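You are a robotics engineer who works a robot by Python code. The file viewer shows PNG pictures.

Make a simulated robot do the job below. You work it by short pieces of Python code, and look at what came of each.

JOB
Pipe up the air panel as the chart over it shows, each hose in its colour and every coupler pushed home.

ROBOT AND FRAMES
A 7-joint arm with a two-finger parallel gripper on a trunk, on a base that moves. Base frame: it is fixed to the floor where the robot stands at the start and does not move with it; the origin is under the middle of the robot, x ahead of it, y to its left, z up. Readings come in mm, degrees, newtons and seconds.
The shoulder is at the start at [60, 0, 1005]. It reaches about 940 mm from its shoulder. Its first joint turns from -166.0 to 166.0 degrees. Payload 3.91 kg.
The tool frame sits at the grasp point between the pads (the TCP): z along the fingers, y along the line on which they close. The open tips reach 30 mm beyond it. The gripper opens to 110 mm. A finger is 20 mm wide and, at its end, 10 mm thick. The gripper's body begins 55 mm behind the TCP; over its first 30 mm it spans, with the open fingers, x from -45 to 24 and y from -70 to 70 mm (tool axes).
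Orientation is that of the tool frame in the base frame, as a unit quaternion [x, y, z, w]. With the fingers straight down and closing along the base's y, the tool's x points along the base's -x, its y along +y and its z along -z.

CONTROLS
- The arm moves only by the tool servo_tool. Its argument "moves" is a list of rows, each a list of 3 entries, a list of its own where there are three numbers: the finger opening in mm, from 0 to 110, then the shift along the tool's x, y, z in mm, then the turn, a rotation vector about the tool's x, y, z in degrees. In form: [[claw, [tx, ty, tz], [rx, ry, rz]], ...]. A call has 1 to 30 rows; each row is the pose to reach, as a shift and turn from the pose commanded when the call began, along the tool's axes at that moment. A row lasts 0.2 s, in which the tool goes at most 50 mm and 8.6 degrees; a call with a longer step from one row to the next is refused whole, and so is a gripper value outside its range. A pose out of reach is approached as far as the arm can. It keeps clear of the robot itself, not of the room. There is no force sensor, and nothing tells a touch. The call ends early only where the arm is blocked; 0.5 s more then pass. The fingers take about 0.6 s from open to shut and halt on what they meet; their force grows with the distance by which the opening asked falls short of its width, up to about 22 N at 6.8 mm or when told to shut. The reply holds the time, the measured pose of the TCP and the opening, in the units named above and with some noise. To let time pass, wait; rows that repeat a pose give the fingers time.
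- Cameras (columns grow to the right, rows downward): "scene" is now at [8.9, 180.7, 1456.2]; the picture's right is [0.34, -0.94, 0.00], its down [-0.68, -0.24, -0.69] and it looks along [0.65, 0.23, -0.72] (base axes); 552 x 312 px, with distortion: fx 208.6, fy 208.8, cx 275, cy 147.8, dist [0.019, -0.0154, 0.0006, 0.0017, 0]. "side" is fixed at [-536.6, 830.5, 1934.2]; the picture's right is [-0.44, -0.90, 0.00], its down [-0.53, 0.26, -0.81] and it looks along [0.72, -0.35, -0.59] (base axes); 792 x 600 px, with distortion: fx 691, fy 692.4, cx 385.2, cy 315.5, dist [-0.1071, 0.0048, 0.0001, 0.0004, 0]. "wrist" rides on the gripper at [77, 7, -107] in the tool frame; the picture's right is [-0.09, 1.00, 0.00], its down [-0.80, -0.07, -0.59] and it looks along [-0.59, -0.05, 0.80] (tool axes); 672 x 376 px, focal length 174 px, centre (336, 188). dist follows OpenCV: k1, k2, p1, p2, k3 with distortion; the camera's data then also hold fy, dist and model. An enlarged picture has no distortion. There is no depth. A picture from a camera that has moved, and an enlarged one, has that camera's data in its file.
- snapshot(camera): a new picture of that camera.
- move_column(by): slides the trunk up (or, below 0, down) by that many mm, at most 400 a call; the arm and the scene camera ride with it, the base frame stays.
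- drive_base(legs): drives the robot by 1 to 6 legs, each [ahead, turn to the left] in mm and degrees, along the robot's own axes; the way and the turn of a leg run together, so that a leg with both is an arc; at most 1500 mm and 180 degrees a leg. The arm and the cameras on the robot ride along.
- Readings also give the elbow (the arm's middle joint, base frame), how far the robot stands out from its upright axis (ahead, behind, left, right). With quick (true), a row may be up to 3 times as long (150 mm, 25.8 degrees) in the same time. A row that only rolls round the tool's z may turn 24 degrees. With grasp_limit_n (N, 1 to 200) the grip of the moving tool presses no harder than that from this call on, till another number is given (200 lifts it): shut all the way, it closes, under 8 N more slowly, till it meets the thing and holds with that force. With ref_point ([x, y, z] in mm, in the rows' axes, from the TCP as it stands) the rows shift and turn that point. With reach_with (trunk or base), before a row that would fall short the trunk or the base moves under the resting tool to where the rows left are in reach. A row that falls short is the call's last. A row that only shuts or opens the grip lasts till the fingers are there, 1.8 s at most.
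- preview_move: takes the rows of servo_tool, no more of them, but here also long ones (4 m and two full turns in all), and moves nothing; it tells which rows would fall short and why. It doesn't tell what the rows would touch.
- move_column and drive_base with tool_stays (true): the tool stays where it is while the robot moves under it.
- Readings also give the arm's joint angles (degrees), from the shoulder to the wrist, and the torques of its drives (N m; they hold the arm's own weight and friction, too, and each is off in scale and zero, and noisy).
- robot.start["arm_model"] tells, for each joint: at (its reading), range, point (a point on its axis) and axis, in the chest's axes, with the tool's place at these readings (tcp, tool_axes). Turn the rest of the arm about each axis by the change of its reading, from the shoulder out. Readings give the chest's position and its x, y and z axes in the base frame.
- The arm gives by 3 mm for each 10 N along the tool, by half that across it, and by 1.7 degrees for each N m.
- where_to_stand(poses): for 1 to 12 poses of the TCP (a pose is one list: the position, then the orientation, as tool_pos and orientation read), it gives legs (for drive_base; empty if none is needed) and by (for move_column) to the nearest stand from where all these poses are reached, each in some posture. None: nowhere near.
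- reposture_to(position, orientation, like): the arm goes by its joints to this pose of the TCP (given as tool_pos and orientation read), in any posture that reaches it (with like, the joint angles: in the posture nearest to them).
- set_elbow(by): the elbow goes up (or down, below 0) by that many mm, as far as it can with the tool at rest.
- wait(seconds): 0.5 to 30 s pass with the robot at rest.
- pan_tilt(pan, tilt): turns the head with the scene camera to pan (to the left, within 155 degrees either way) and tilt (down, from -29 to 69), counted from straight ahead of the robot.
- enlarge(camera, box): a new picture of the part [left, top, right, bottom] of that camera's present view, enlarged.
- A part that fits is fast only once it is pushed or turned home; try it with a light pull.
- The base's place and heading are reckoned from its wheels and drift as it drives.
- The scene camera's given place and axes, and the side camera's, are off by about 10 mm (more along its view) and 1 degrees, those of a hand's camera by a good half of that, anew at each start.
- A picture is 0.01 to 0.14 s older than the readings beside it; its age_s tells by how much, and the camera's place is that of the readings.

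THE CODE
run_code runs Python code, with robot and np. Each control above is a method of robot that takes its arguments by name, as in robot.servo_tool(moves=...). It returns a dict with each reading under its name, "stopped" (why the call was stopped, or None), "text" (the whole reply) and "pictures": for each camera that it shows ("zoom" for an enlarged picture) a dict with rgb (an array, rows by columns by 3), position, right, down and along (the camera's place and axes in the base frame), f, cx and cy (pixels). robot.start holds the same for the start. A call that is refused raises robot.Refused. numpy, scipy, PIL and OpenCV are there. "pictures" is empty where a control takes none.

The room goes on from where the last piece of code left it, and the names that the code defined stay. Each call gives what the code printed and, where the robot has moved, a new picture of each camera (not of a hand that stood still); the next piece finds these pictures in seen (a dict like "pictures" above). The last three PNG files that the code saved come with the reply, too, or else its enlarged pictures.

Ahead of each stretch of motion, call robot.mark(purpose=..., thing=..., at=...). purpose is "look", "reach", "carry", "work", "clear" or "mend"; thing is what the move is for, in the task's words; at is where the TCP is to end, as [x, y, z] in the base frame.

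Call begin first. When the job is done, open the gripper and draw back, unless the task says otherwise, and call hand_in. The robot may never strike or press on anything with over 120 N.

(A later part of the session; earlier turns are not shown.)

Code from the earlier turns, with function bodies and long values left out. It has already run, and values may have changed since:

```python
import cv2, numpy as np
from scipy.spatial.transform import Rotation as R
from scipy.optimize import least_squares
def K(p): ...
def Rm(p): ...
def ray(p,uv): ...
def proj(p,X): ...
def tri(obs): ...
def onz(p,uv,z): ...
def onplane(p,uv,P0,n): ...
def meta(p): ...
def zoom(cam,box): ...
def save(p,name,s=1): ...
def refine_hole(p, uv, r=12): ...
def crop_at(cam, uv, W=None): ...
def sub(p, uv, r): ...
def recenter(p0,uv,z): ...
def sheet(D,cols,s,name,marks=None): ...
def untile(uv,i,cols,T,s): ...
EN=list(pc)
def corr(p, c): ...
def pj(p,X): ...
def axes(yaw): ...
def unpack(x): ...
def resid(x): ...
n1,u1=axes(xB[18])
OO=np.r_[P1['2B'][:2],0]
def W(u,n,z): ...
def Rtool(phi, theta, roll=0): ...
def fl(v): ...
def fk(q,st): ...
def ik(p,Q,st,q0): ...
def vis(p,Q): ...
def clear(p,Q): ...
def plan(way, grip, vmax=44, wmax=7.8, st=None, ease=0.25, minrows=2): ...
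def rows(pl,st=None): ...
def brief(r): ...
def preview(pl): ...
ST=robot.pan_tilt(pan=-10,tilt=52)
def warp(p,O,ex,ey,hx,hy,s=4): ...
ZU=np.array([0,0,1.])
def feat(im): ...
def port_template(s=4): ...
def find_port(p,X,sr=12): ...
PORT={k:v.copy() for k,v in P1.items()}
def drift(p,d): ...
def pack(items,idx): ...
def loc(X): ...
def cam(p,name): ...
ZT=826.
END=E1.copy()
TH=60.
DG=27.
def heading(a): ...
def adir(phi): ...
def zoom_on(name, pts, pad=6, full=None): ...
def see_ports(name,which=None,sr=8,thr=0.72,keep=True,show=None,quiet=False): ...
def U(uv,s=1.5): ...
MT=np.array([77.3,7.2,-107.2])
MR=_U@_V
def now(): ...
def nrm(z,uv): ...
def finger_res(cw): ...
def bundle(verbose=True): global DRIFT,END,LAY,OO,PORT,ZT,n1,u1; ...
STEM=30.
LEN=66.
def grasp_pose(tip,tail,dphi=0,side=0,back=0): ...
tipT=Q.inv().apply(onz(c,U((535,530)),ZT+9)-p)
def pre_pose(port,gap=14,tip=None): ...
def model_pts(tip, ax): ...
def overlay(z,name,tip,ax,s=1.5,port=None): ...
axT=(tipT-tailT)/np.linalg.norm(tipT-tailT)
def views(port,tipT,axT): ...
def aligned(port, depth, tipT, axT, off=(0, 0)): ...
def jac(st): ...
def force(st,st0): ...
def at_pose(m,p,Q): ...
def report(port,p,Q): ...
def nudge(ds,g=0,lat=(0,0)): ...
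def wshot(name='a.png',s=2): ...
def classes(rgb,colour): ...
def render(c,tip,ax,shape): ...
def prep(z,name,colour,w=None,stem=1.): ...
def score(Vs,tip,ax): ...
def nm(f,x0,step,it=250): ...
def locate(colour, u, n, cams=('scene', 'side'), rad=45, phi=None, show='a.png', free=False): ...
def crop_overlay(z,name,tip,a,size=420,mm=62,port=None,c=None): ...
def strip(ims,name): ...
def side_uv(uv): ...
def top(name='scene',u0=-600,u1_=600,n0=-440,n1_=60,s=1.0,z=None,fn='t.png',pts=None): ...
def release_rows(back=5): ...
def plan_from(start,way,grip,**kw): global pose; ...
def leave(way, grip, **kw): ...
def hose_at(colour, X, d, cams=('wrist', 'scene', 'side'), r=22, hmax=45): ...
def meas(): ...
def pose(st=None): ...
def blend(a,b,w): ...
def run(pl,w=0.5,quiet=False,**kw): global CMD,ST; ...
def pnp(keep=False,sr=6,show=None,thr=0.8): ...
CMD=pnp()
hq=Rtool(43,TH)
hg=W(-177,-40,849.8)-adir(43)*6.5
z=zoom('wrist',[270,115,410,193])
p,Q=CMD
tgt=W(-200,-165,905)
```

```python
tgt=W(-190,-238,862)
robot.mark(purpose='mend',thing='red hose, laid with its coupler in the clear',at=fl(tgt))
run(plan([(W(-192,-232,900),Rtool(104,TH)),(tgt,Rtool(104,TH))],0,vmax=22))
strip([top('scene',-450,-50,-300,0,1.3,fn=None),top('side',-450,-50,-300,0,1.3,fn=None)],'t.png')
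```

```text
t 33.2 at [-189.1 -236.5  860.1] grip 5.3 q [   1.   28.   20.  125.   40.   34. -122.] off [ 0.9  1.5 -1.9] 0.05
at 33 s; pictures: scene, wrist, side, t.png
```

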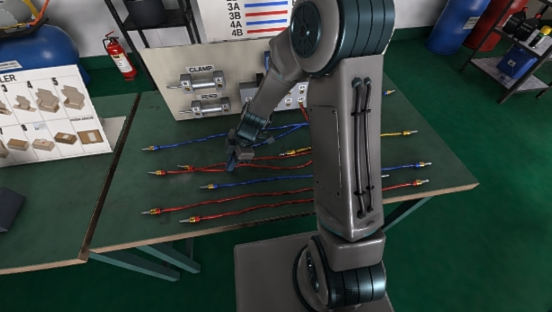

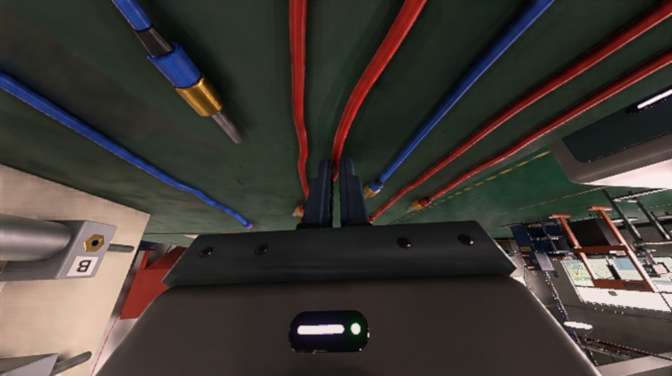

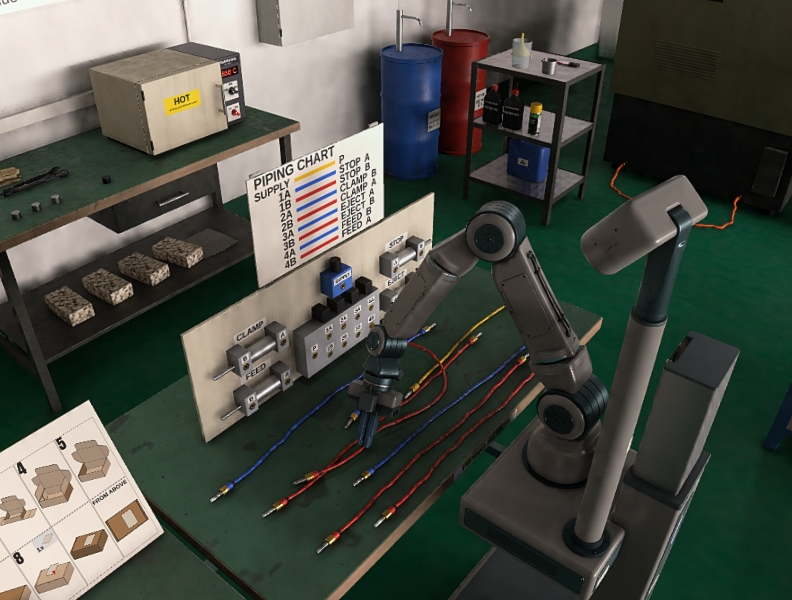

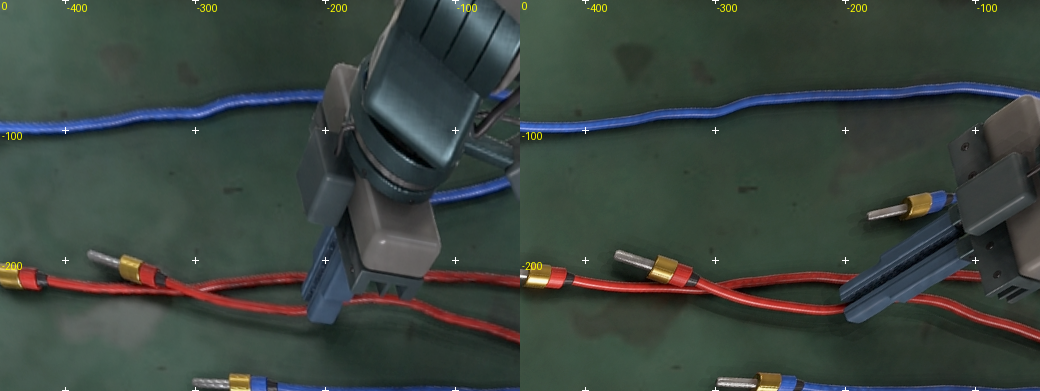

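```python
tgt=W(-197,-192,857)
robot.mark(purpose='mend',thing='red hose, laid with its coupler in the clear',at=fl(tgt))
run(plan([(W(-193,-212,890),Rtool(100,TH)),(tgt,Rtool(98,TH))],0,vmax=22)+[(30,tgt,Rtool(98,TH))])
tip,tail=locate('r',-348,-170,phi=80,free=True)
top('side',-450,-50,-300,0,1.3)
```

```text
t 34.3 at [-195.4 -191.6  856.7] grip 30.5 q [  -2.   32.   16.  118.   41.   34. -117.] off [ 1.6  0.4 -0.3] 0.34
coupler r sleeve u,n,phi [-360.  -206.3   92.4   -0.5    1.9] score per view 319
at 34 s; pictures: scene, wrist, side, a.png, t.png
```

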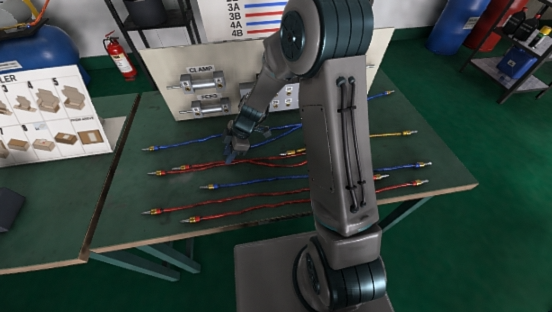

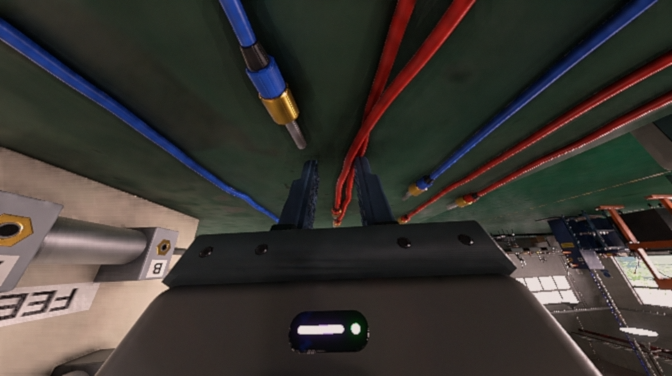

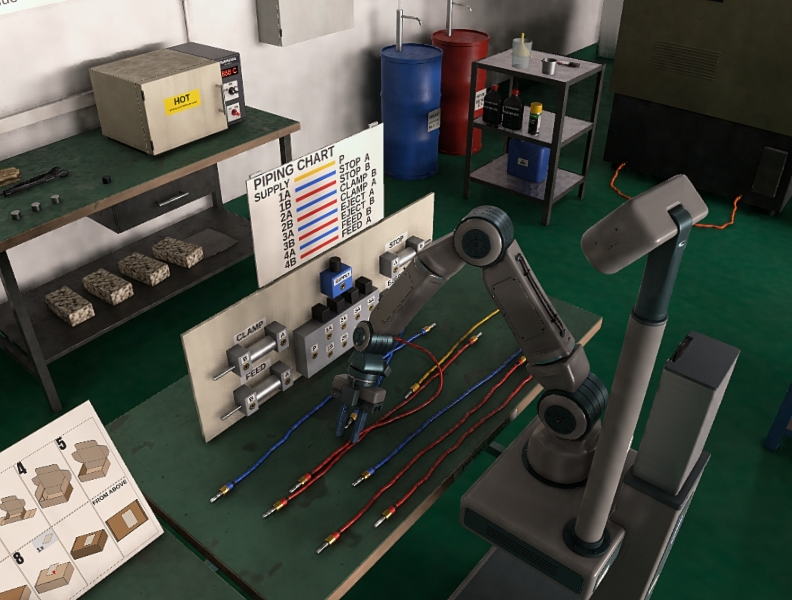

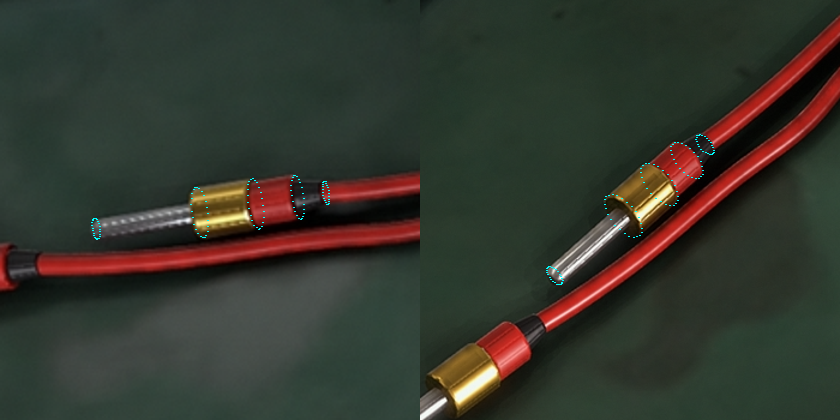

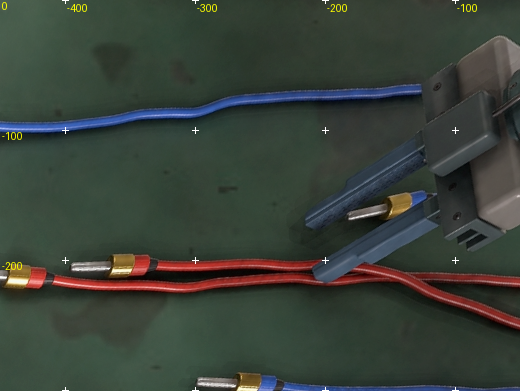

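```python
tip,tail=locate('r',-360,-206,phi=92,show=None)
HG=24.2
gp,gQ,gphi=grasp_pose(tip,tail,dphi=-2); print(loc(gp),gphi)
p,Q=CMD; sd_=-np.cross(ZU,adir(gphi))   # toward the panel
robot.mark(purpose='reach',thing='red hose, left coupler (for FEED A)',at=fl(gp+sd_*17))
run(plan([(p+ZU*35-u1*25,Q),(gp+ZU*45,gQ),(gp+ZU*22,gQ)],28,vmax=32))
z=zoom('wrist',[270,115,410,193]); save(z,'a.png')
t2,l2=locate('r',-360,-206,phi=92,cams=('wrist',),rad=12,show=None)
```

```text
coupler r sleeve u,n,phi [-359.8 -206.7   90.9] score per view 312
[-340.8 -206.8  850.6] 88.92263191975152
t 36.8 at [-341.5 -207.6  871.4] grip 28.2 q [-20.  33.  17. 112.  41.  24. -92.] off [-0.7 -0.8 -1.2] 0.12
coupler r sleeve u,n,phi [-360.7 -204.7   91.9] score per view 202
at 37 s; pictures: scene, wrist, side, a.png
```

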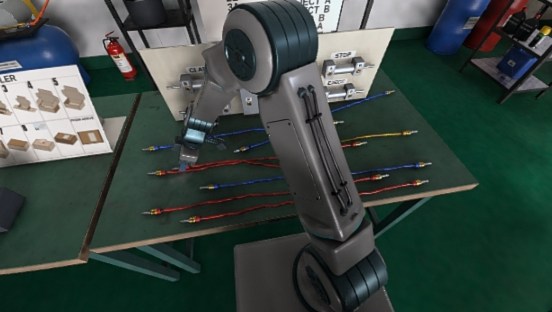

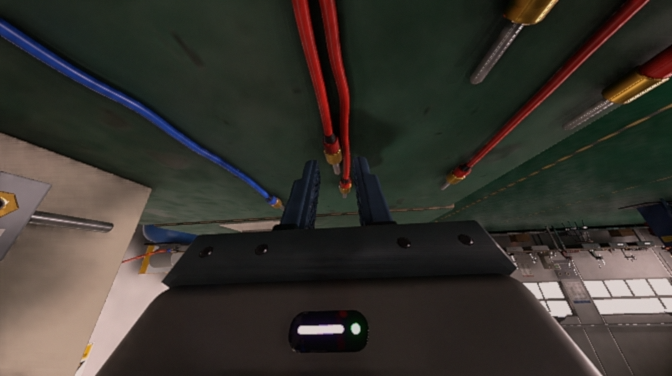

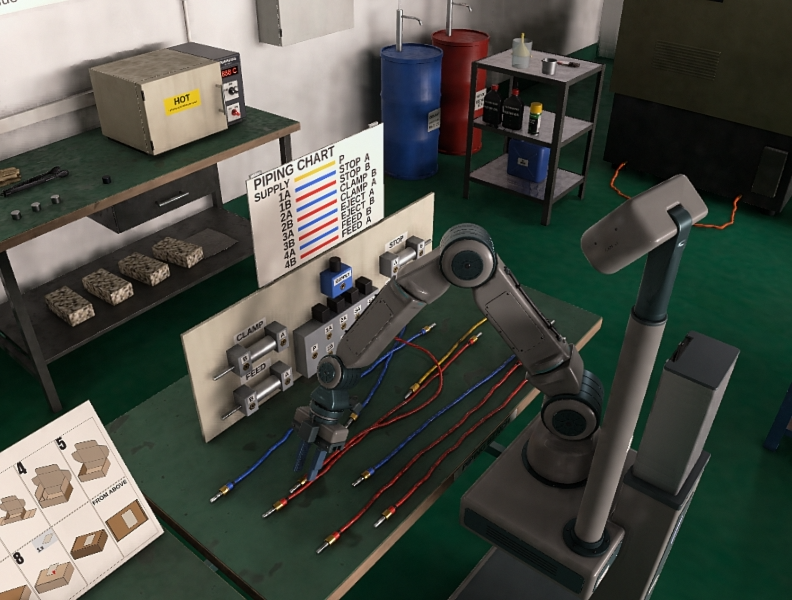

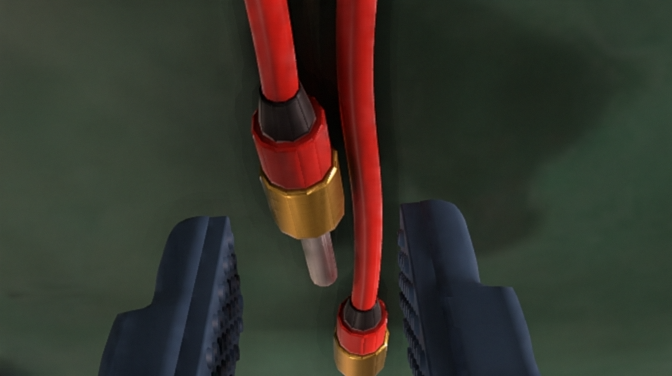

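```python
gp=gp+n1*1.0
run([(28,gp+ZU*12,gQ),(28,gp+ZU*7,gQ),(28,gp+ZU*6.5+sd_*8,gQ),(28,gp+ZU*6.5+sd_*18,gQ),(28,gp+ZU*3+sd_*21,gQ),(28,gp+sd_*21,gQ),(0,gp+sd_*21,gQ)])
NOM_T=Rtool(0,TH).inv().apply(n1*(DG+STEM)-ZU*HG); AX_T=Rtool(0,TH).inv().apply(n1); UP_T=Rtool(0,TH).inv().apply(ZU); Y_T=np.array([0,1.,0])
def inhand(x):
    # x: slide forward, rise, lateral (tool y), pitch, yaw, about the gripped point
    a=AX_T+UP_T*np.radians(x[3])+Y_T*np.radians(x[4]); a/=np.linalg.norm(a)
    return NOM_T-AX_T*45+AX_T*x[0]+UP_T*x[1]+Y_T*x[2]+a*45,a
def wrist_view(colour,p,Q):
    z=zoom('wrist',[282,138,394,201]); V=prep(z,'wrist',colour,stem=0.); V['c']=at_pose(meta(z),p,Q); V['c']['rgb']=z['rgb']; V['S'][...,5]*=.3; return V
def after_grasp(colour,show='a.png'):
    global IH,tipT,axT
    p,Q=blend(CMD,meas(),.3); V=wrist_view(colour,p,Q); h=ZT+9-(p[2]-HG)
    def f(x):
        t,a=inhand([x[0],h,x[1],0,x[2]]); return -score([V],p+Q.apply(t),Q.apply(a))
    x,s_=min((nm(f,[d,0,0],[1.5,.5,1.]) for d in(-3,0,3)),key=lambda r:-r[1]); IH=np.array([x[0],h,x[1],0,x[2]]); tipT,axT=inhand(IH)
    print('in hand',IH,'score',round(s_)); crop_overlay(V['z'],'wrist',p+Q.apply(tipT),Q.apply(axT),480,30,c=V['c']).save(show)
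after_grasp('r')
```

```text
t 38.6 at [-342.2 -184.3  855.5] grip 13.4 q [-21.  36.  14. 108.  42.  26. -94.] off [-1.7  0.5  4.9] 0.56
in hand [-2.1 -3.2  0.3  0.  -4.9] score 122
at 39 s; pictures: scene, wrist, side, a.png
```

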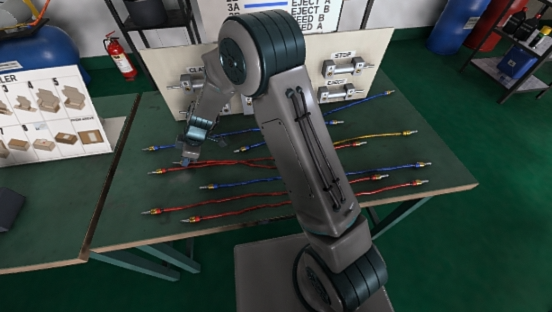

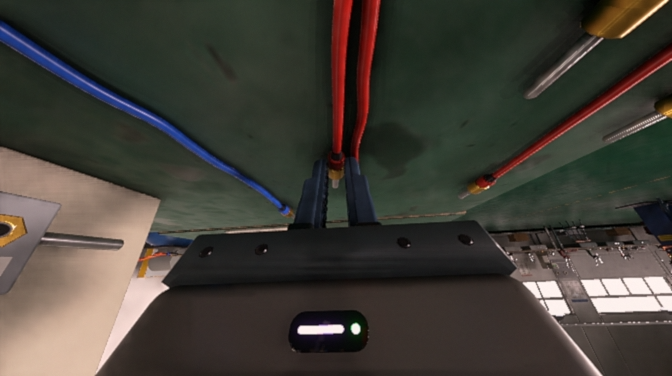

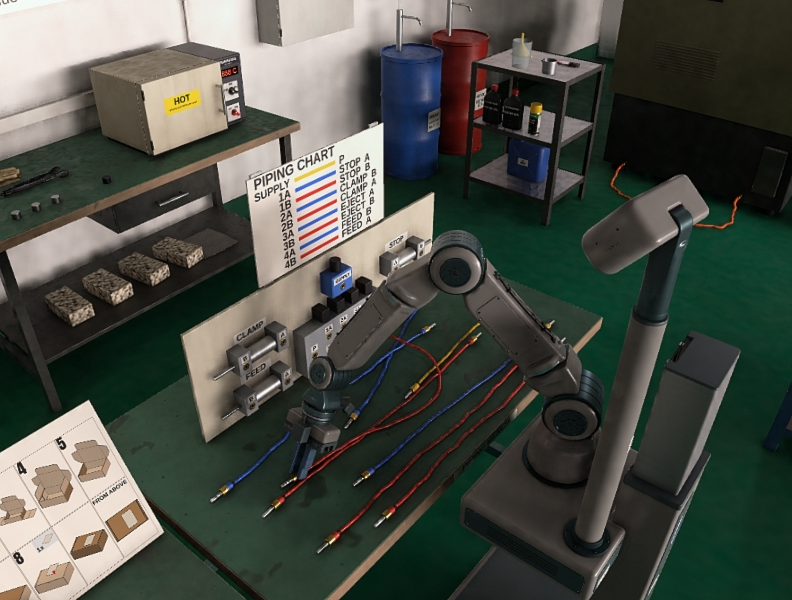

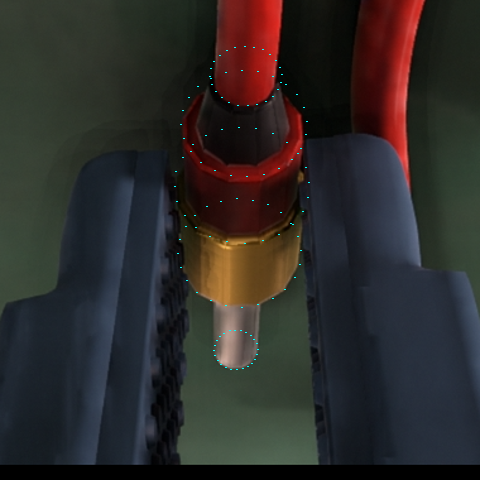

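```python
g2=gp+sd_*45-adir(gphi)*0.5
robot.mark(purpose='mend',thing='red hose, left coupler: regrip at full depth',at=fl(g2))
CMD=(gp+sd_*21,gQ)
run([(0,gp+sd_*21+ZU*9,gQ),(0,gp+sd_*26+ZU*14,gQ),(0,gp+sd_*38+ZU*13,gQ),(0,g2+ZU*7,gQ),(0,g2+ZU*5,gQ),(24,g2+ZU*5,gQ)])
tip,tail=locate('r',-360,-162,phi=90,cams=('wrist',),rad=12,show='b.png'); print(loc(grasp_pose(tip,tail)[0]),loc(CMD[0]),loc(meas()[0]))
```

```text
t 40.1 at [-340.9 -159.8  857.4] grip 24.2 q [-22.  38.  12. 104.  40.  28. -92.] off [-1.4  1.   1.8] 0.4
coupler r sleeve u,n,phi [-362.1 -155.9   71.8] score per view 195
[-344.1 -161.8  850.6] [-340.2 -160.3  856.5] [-340.9 -159.8  857.4]
at 40 s; pictures: scene, wrist, side, b.png
```

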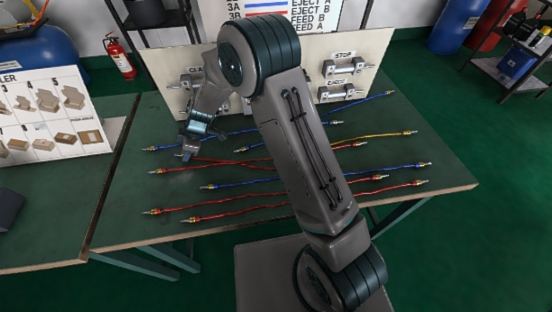

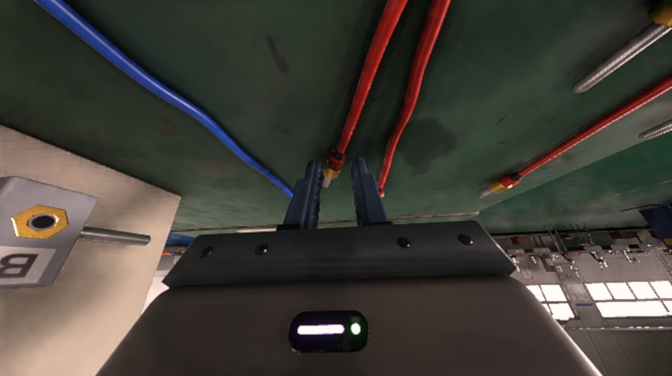

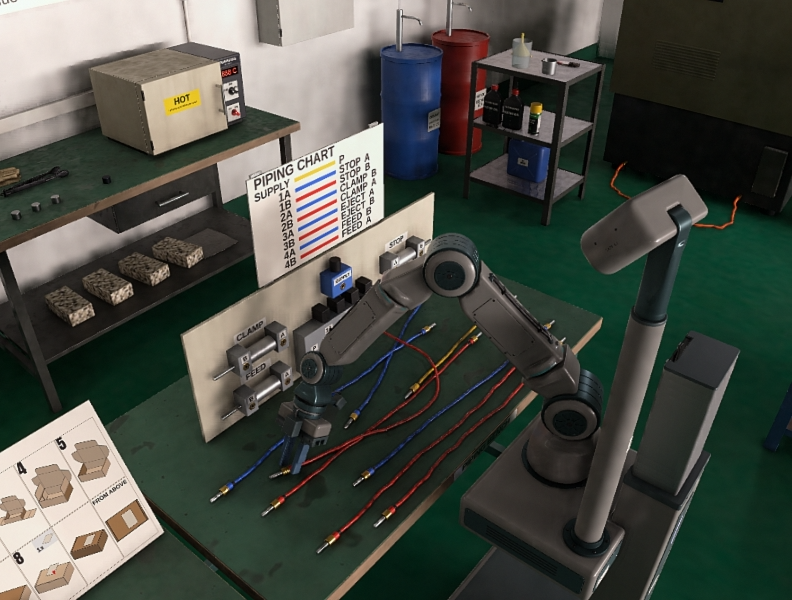

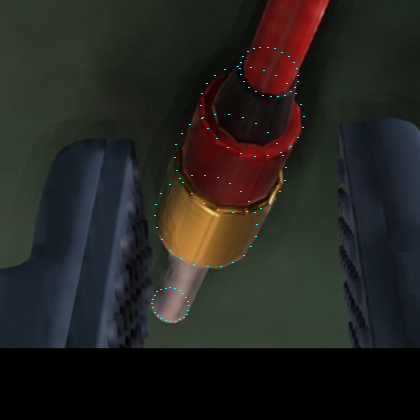

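```python
g3=W(-342.3,-160.5,850.4); q3=Rtool(80,TH)
robot.mark(purpose='reach',thing='red hose, left coupler (for FEED A)',at=fl(g3))
run([(28,g3+ZU*2.5,Rtool(84,TH)),(28,g3,q3),(0,g3,q3)],w=.3)
after_grasp('r')
```

```text
t 41.4 at [-342.3 -159.1  851.7] grip 13.6 q [-22.  37.  12. 107.  44.  22. -88.] off [0.  1.4 1.3] 0.52
in hand [ 1.1 -0.4 -0.1  0.   1.8] score 117
at 41 s; pictures: scene, wrist, side, a.png
```

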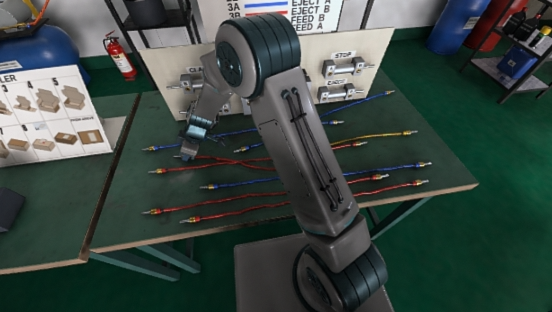

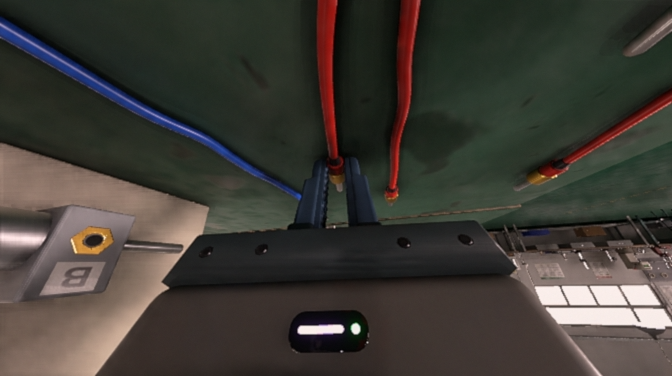

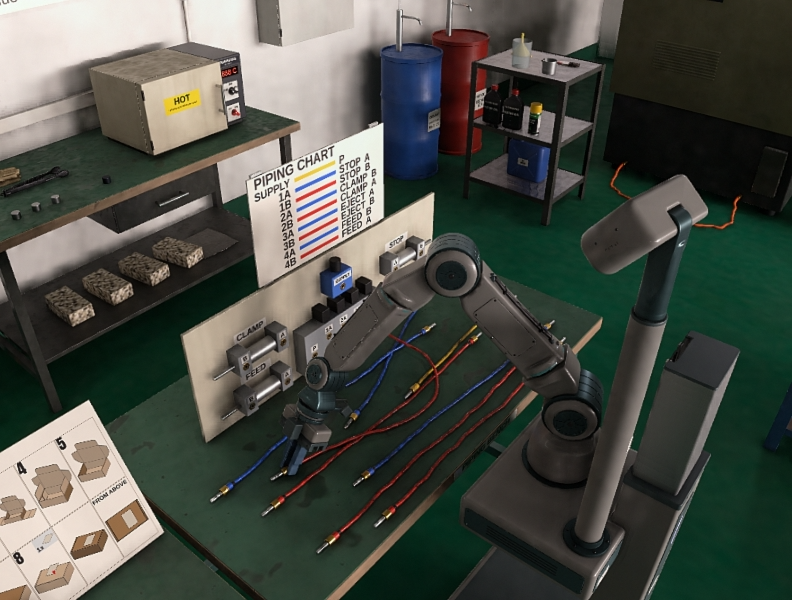

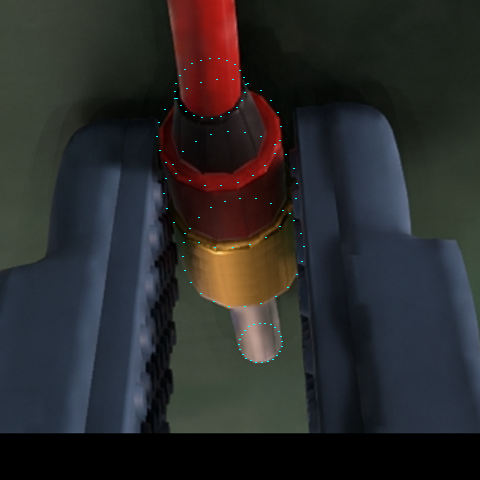

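```python
def box(x,y,z): return np.array([[a,b,c] for a in x for b in y for c in z],float)
def occlude(V,p,Q,w):
    camT=Q.inv().apply(V['c']['position']-p); s=np.sign(camT[1]); m=np.zeros(V['S'].shape[:2],np.uint8)
    for B in (box((-10.5,10.5),(s*w/2,s*(w/2+10.5)),(0,30.5)),box((-11,11),(s*w/2,s*(w/2+15)),(-55,12)),box((-25,25),(-64,64),(-120,-54)),box((-46,-20),(-25,25),(-125,-60)),box((-42,42),(-42,42),(-230,-115))):
        cv2.fillConvexPoly(m,cv2.convexHull(np.round(pj(V['c'],p+Q.apply(B))).astype(np.int32)),1)
    V['S'][m>0]=0
def check(port,colour,show='a.png',cams=('side',),pitch=False):
    global CMD,IH,tipT,axT
    p,Q=pnp(); CMD=(p,Q); Vs=[wrist_view(colour,p,Q)]; tip=p+Q.apply(tipT); ax=Q.apply(axT)
    for c in cams:
        V=prep(zoom_on(c,np.array([tip,tip-ax*66]),4),c,colour,stem=0.); V['S'][...,5]*=.3; occlude(V,p,Q,14.5); Vs.append(V)
    I0=IH.copy()
    def f(x):
        t,a=inhand(x); return -score(Vs,p+Q.apply(t),Q.apply(a))+(((x-I0)/[2,1,.6,6 if pitch else 1.,2.5])**2).sum()*.7
    x,s_=nm(f,IH,[1,.6,.3,1,1.],300); x,s_=nm(f,x,[.6,.4,.2,.7,.7],300); IH=x; tipT,axT=inhand(x)
    print('in hand',I0,'->',x,'score',round(s_)); report(port,p,Q)
    strip([crop_overlay(V['z'],V['name'],p+Q.apply(tipT),Q.apply(axT),480,34 if V['name']=='wrist' else 50,port,V['c']) for V in Vs],show)
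def carry(port,via,what,gap=13):
    p,Q=CMD; pp,pQ=aligned(port,-gap,tipT,axT)
    robot.mark(purpose='carry',thing=what,at=fl(pp))
    run(plan([(p+ZU*55,Q)]+via+[(pp-n1*45+ZU*6,pQ),(pp,pQ)],0,vmax=40))
carry('FDA',[(W(-255,-175,935),Rtool(35,TH))],'red hose coupler to FEED A')
check('FDA','r')
```

```text
t 44.7 at [-199.3  -71.6  902.2] grip 13.5 q [-63.  38. -47. 109.  40.  19.  -4.] off [-1.5 -0.5 -0.8] 0.39
pnp ['2A', '3A', '4A', '1B', '2B', '3B', 'FDB', 'EJA'] shift [-1.1 -1.5 -1.5] rms 0.03
in hand [ 1.1 -0.4 -0.1  0.   1.8] -> [ 1.3 -0.8 -0.3 -0.   1.6] score 132
tip rel FDA [ -2.57 -14.88  -2.92] axis [ -0.22 100.    -0.53]
at 45 s; pictures: scene, wrist, side, a.png
```

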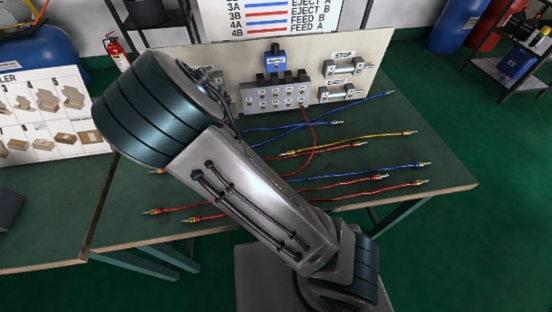

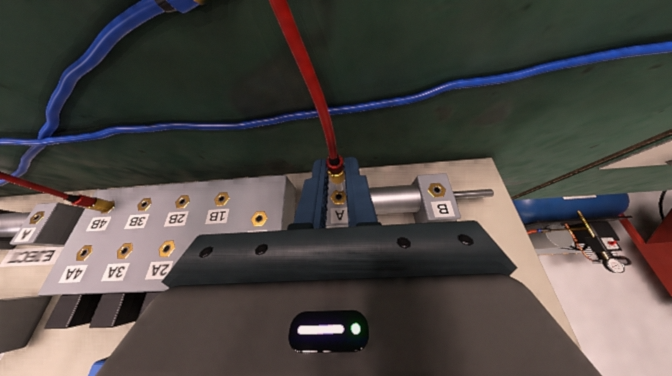

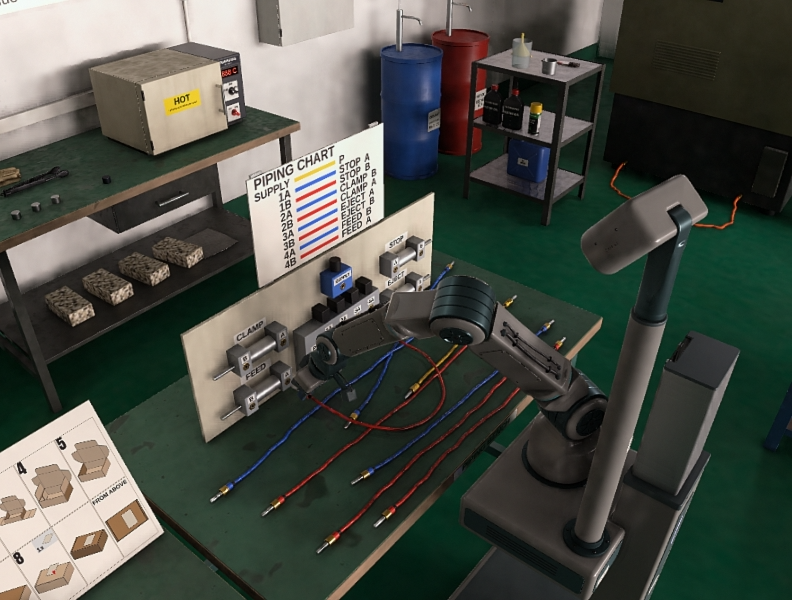

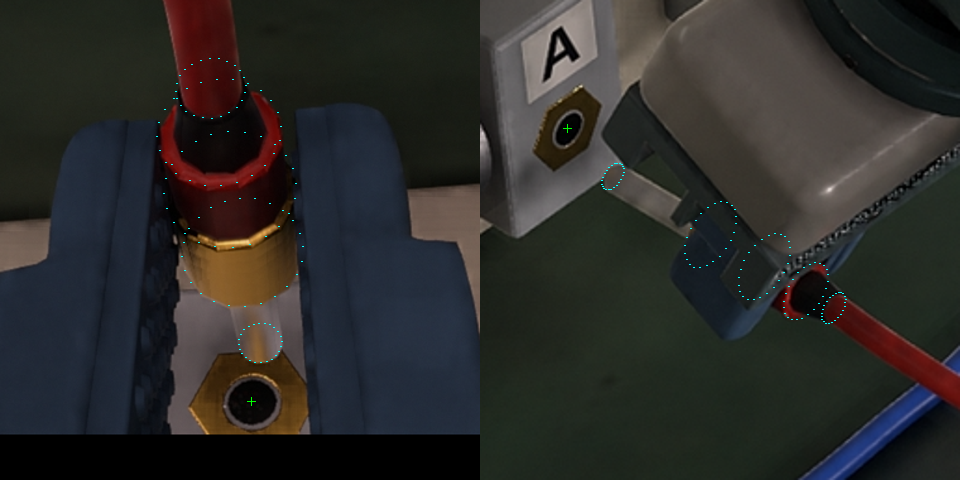

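```python
def slip(colour,p,Q):
    V=wrist_view(colour,p,Q)
    def f(x):
        y=IH.copy(); y[0]+=x[0]; y[4]+=x[1]; t,a=inhand(y); return -score([V],p+Q.apply(t),Q.apply(a))
    x,s_=max((nm(f,[d,0],[1,1.],80) for d in(0,-5)),key=lambda r:r[1]); return x[0],V
def depth(port,colour,tag,st0):
    p,Q=pnp(); ds,V=slip(colour,p,Q); t=loc(p+Q.apply(tipT+axT*ds))-loc(PORT[port])
    print('  ',tag,'tip',t,'slip',round(ds,1),'force',force(ST,st0)); return t,ds,crop_overlay(V['z'],'wrist',p+Q.apply(tipT+axT*ds),Q.apply(axT),330,30,port,V['c'])
def insert(port,colour,what):
    st0=ST; d0=(loc(CMD[0]+CMD[1].apply(tipT))-loc(PORT[port]))[1]; ims=[]
    robot.mark(purpose='work',thing=what,at=fl(aligned(port,30,tipT,axT)[0]))
    run([(0,)+aligned(port,d,tipT,axT) for d in (max(d0+3,-11) if d0<-9 else d0,-6,-3,-.5,2.5,6,10)],w=0,quiet=True)
    t,ds,im=depth(port,colour,'entered',st0); ims.append(im)
    if t[1]<6.5 or ds<-2: strip(ims,'a.png'); print('NOT ENTERED'); return False
    ex=10-t[1]
    run([(0,)+aligned(port,d+min(ex,1.5),tipT,axT) for d in (16,23,29,33,36,38)],w=0,quiet=True)
    t,ds,im=depth(port,colour,'pressed',st0); ims.append(im)
    if t[1]<28.6: strip(ims,'a.png'); print('NOT HOME'); return False
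    robot.mark(purpose='work',thing='light pull: '+what,at=fl(aligned(port,30,tipT,axT)[0]))
    run([(0,)+aligned(port,d+min(ex,1.5),tipT,axT) for d in (32,27,25.5)],w=0,quiet=True)
    t,ds,im=depth(port,colour,'pulled',st0); ims.append(im); strip(ims,'a.png')
    ok=t[1]>28.4; print(port,'HOLDS' if ok else 'CAME LOOSE'); return ok
insert('FDA','r','red hose coupler into FEED A')
```

```text
pnp ['P', '2A', '3A', '4A', '1B', '2B', '3B', 'FDB'] shift [-2.  -1.6 -0.9] rms 0.03
   entered tip [ 0.4 10.3  0.7] slip 0.3 force [3.6 0.7 2.7]
pnp ['P', '1A', '2A', '3A', '4A', '1B', '2B', '3B', 'FDB'] shift [-1.  -0.8 -0.7] rms 0.04
   pressed tip [ 0.1 29.6 -0.5] slip -2.5 force [ 2.4 14.6  3. ]
pnp ['P', '1A', '2A', '3A', '4A', '1B', '2B', '3B', 'FDB'] shift [-1.9 -0.6 -0.3] rms 0.03
   pulled tip [ 0.4 30.1  0.8] slip -1.9 force [  5.3 -14.5   7.9]
FDA HOLDS
at 49 s; pictures: scene, wrist, side, a.png
```

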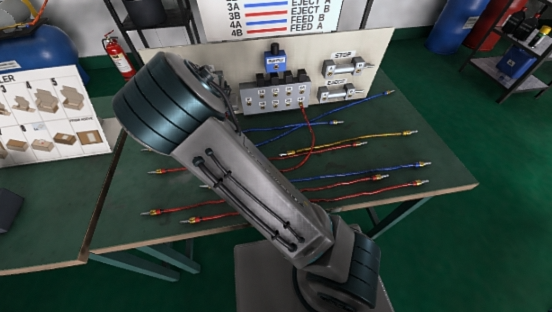

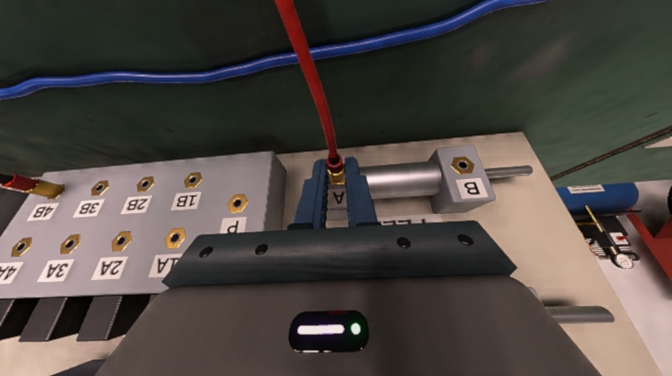

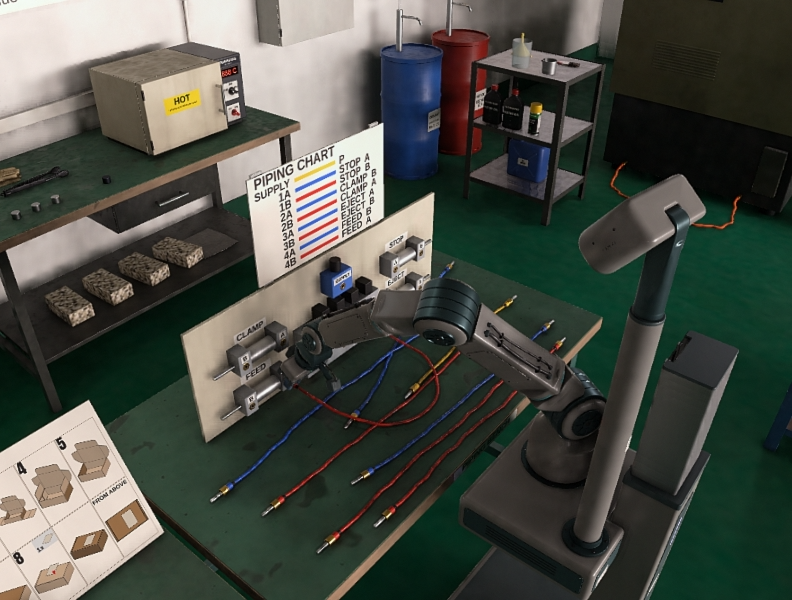

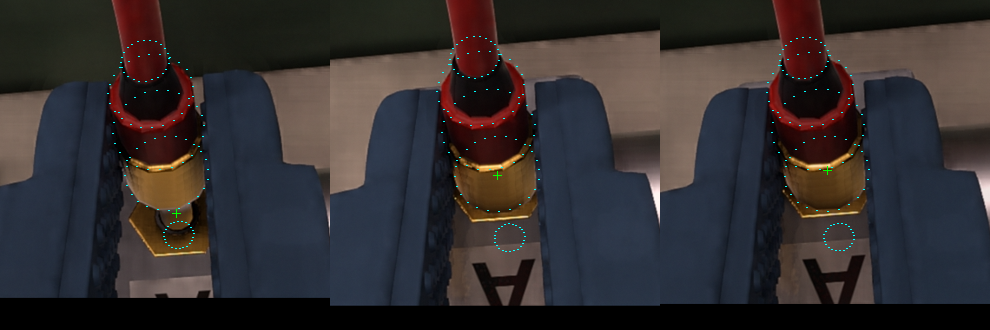

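```python
top('side',-560,600,-440,80,1.1)
for n in (-110,-150,-190): P=hose_at('r',W(-170,n,0),10,cams=('scene','side'),r=45,hmax=70)
```

```text
[-156.2 -107.6  818.9] 0.94 [0.0, 0.94]
[-148.3 -146.2  818.9] 0.95 [0.0, 0.95]
[-137.5 -184.3  818.9] 0.95 [0.0, 0.95]
at 49 s; pictures: t.png
```

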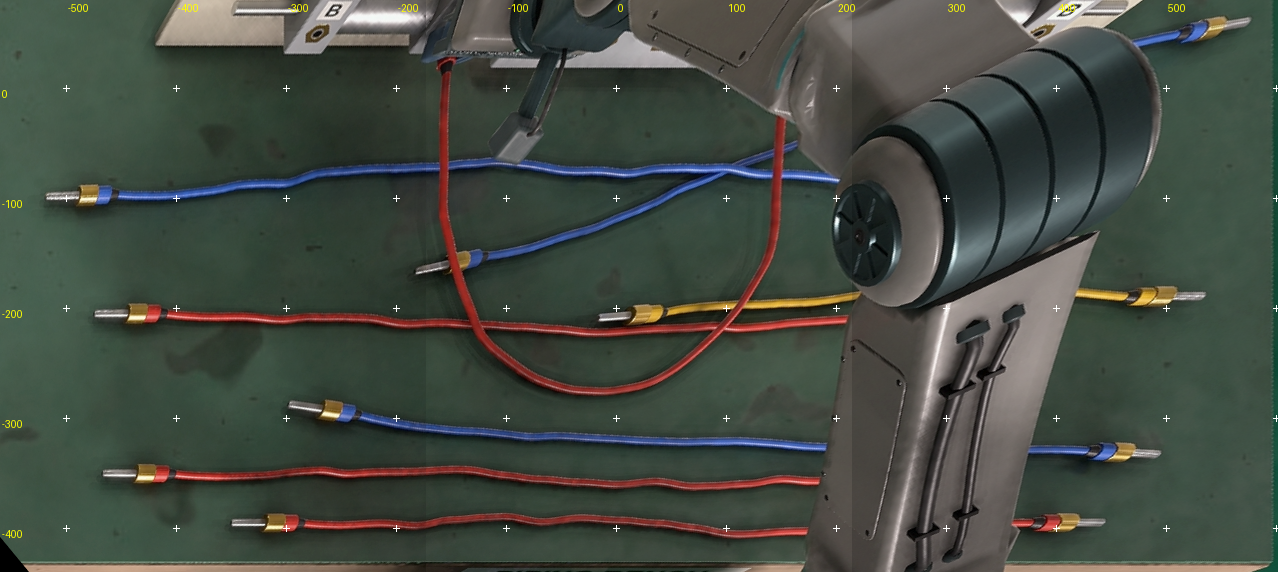

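```python
DG=27.5; NOM_T=Rtool(0,TH).inv().apply(n1*(DG+STEM)-ZU*HG)
def let_go(what):
    p,Q=CMD; p1=p+n1*3.5
    robot.mark(purpose='clear',thing=what,at=fl(p1-n1*35+ZU*55))
    run([(30,p1,Q),(30,p1,Q)],w=0,quiet=True)
def approach(tip,tail,via,what,dphi=0,side=0,op=34,hover=26,from_port=True):
    global GP
    gp,gQ,gphi=grasp_pose(tip,tail,dphi,side); GP=dict(dphi=dphi,side=side,op=op,tip=tip,tail=tail,what=what); p,Q=CMD
    robot.mark(purpose='reach',thing=what,at=fl(gp))
    way=([(p-n1*30+ZU*60,Q)] if from_port else [])+via+[(gp+ZU*(hover+45),gQ),(gp+ZU*hover,gQ)]
    run(plan(way,(30,op,.15,.6),vmax=45),w=.7)
def grip(colour,tol=5):
    global CMD
    tip,tail=GP['tip'],GP['tail']; a=(tip-tail)/LEN; s=loc(tip-a*38)
    t2,l2=locate(colour,s[0],s[1],cams=('wrist',),rad=14,phi=heading(a),show='b.png')
    # the wrist fit rides on the noisy reading: it says where the hand is, given the coupler
    d=(tip+tail)/2-(t2+l2)/2; print('   fixed cameras minus wrist',loc(OO+d))
    if np.linalg.norm(d)>tol+4: print('COUPLER NOT WHERE EXPECTED'); return False
    p,Q=meas(); ray_=(t2+l2)/2-(p+Q.apply(MT)); ray_/=-ray_[2]
    b=np.r_[ray_[:2],0]; nb=np.linalg.norm(b); b/=nb
    dz=0.5*(CMD[0][2]-p[2])+0.15*np.dot(d,b)/nb
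    CMD=(p+ZU*dz+d-b*nb*dz,CMD[1])
    gp,gQ,gphi=grasp_pose(tip,tail,GP['dphi'],GP['side'])
    run(plan([(gp+ZU*12,gQ),(gp,gQ)],GP['op'],vmax=14)+[(0,gp,gQ)],w=.3)
    after_grasp(colour); return True
tip,tail=locate('b',-480,-100,phi=90,cams=('side',),show=None); print(loc(tip),loc(END[EN.index('b3L'),0]))
let_go('red hose coupler in FEED A')
approach(tip,tail,[(W(-330,-130,975),Rtool(45,TH))],'blue hose, left coupler (for FEED B)')
grip('b')
```

```text
coupler b sleeve u,n,phi [-483.1 -100.1   91. ] score per view 291
[-521.1 -100.8  826.4] [-519.9 -101.3  826.4]
t 53.0 at [-460.6  -97.4  877.5] grip 33.3 q [-39.  51.  -3.  73.  39.  44. -79.] off [3.  2.4 0.9] 0.6
coupler b sleeve u,n,phi [-483.2  -97.4   91.9] score per view 211
   fixed cameras minus wrist [ 0.1 -2.6  0. ]
t 54.3 at [-464.4  -95.2  850.9] grip 13.6 q [-38.  53.  -2.  72.  39.  42. -80.] off [-0.8  4.6  0.2] 0.14
in hand [-2.3 -0.1  0.   0.   0.6] score 92
at 54 s; pictures: scene, wrist, side, b.png, a.png
```

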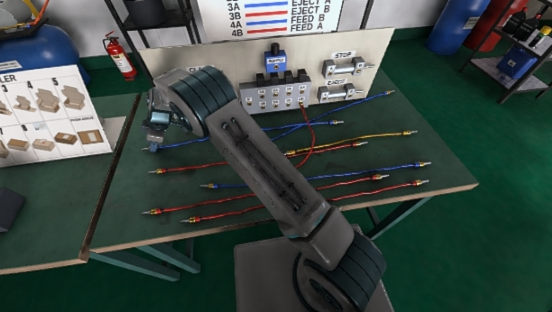

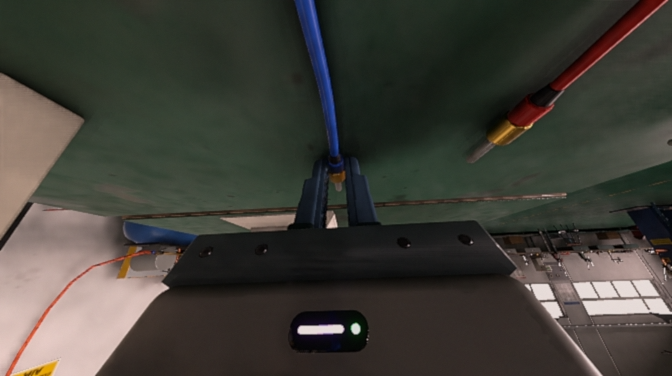

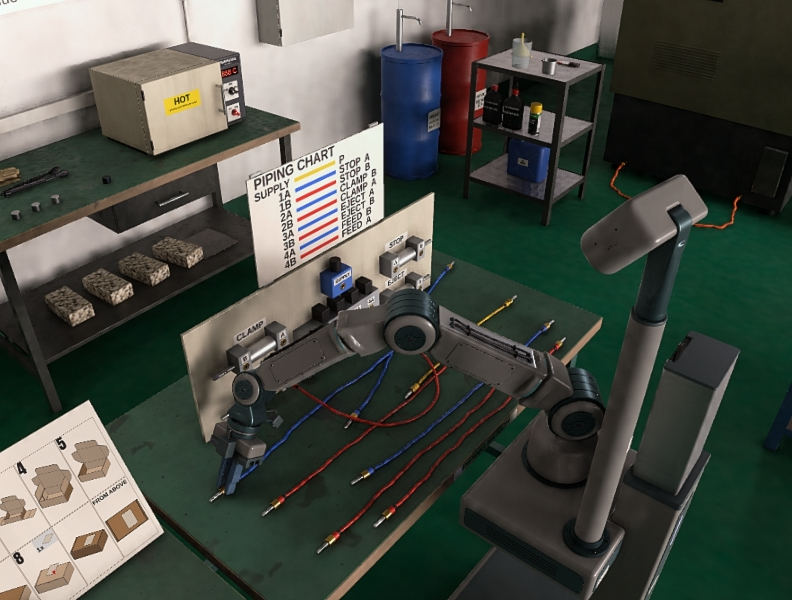

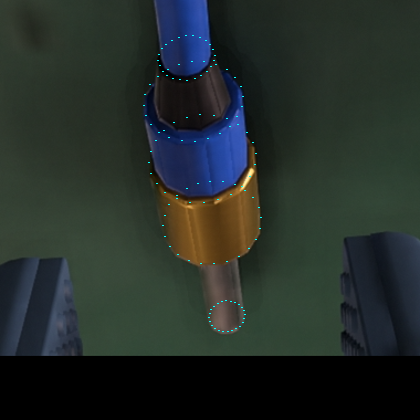

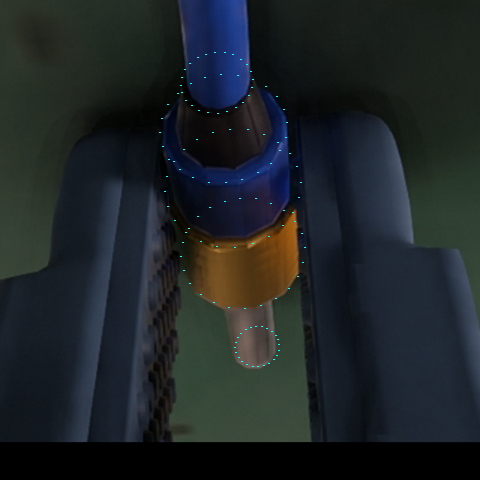

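```python
IH[0]=-1.2; tipT,axT=inhand(IH)
carry('FDB',[(W(-400,-150,935),Rtool(45,TH))],'blue hose coupler to FEED B')
check('FDB','b')
```

```text
t 57.8 at [-306.5  -67.6  904.2] grip 13.6 q [-74.  49. -54.  96.  40.  29.   9.] off [1.1 1.7 1.4] 0.56
pnp ['P', '1A', '2A', '3A', '1B', '2B', '3B'] shift [-2.2 -1.1 -0.7] rms 0.04
in hand [-1.2 -0.1  0.   0.   0.6] -> [-1.7 -0.8 -0.1  0.3  0.9] score 119
tip rel FDB [ -1.07 -12.79   0.51] axis [-0.67 99.99  1.  ]
at 58 s; pictures: scene, wrist, side, a.png
```

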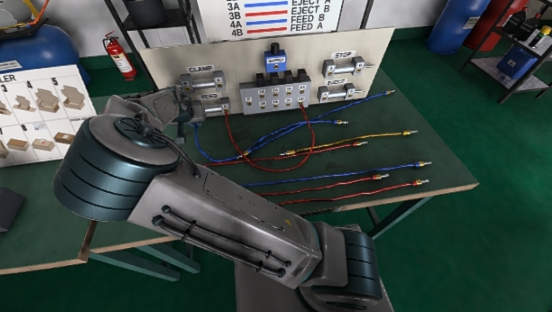

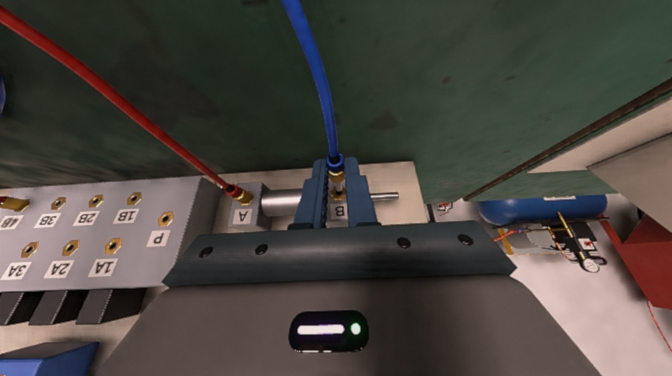

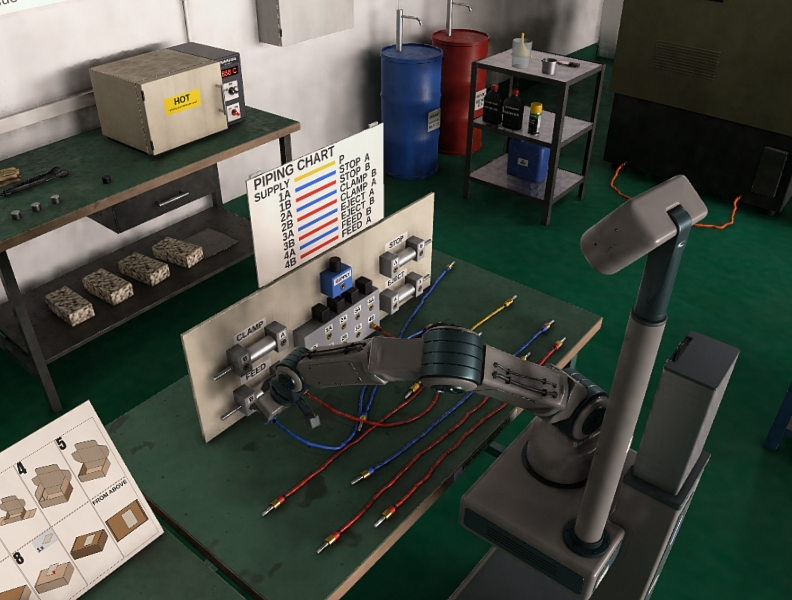

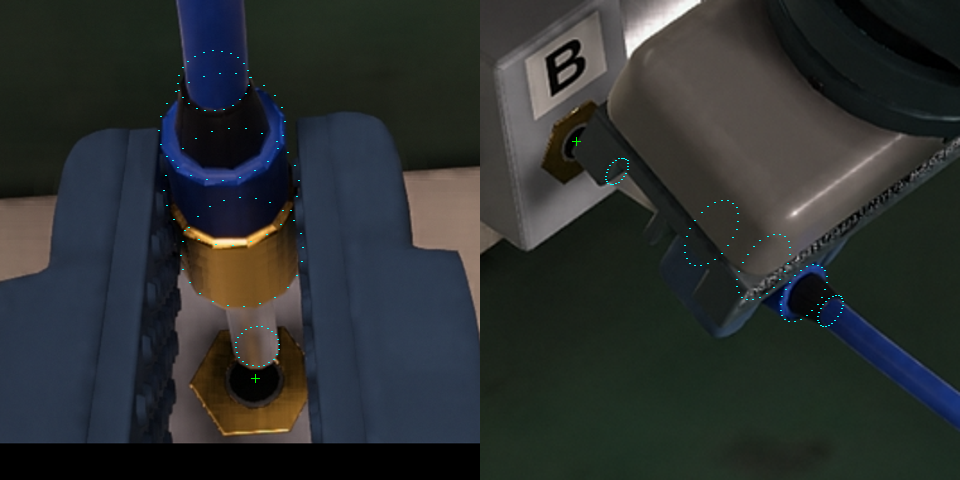

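```python
insert('FDB','b','blue hose coupler into FEED B')
top('scene',-100,600,-300,100,1.2)
```

```text
pnp ['P', '1A', '2A', '1B', '2B', '3B'] shift [-1.9 -0.2 -0.8] rms 0.04
   entered tip [-0.2  9.7 -0.7] slip -0.0 force [-1.9  1.7 -0.1]
pnp ['P', '1A', '1B', '2B'] shift [-1.  -0.8 -1.6] rms 0.05
   pressed tip [ 0.2 30.1 -1.9] slip -2.0 force [-3.3 17.   1.7]
pnp ['P', '1A', '1B', '2B'] shift [-1.4 -0.6 -0.8] rms 0.06
   pulled tip [ 0.5 30.7 -1.1] slip -1.6 force [  1.5 -13.1   2.6]
FDB HOLDS
at 62 s; pictures: scene, wrist, side, a.png, t.png
```

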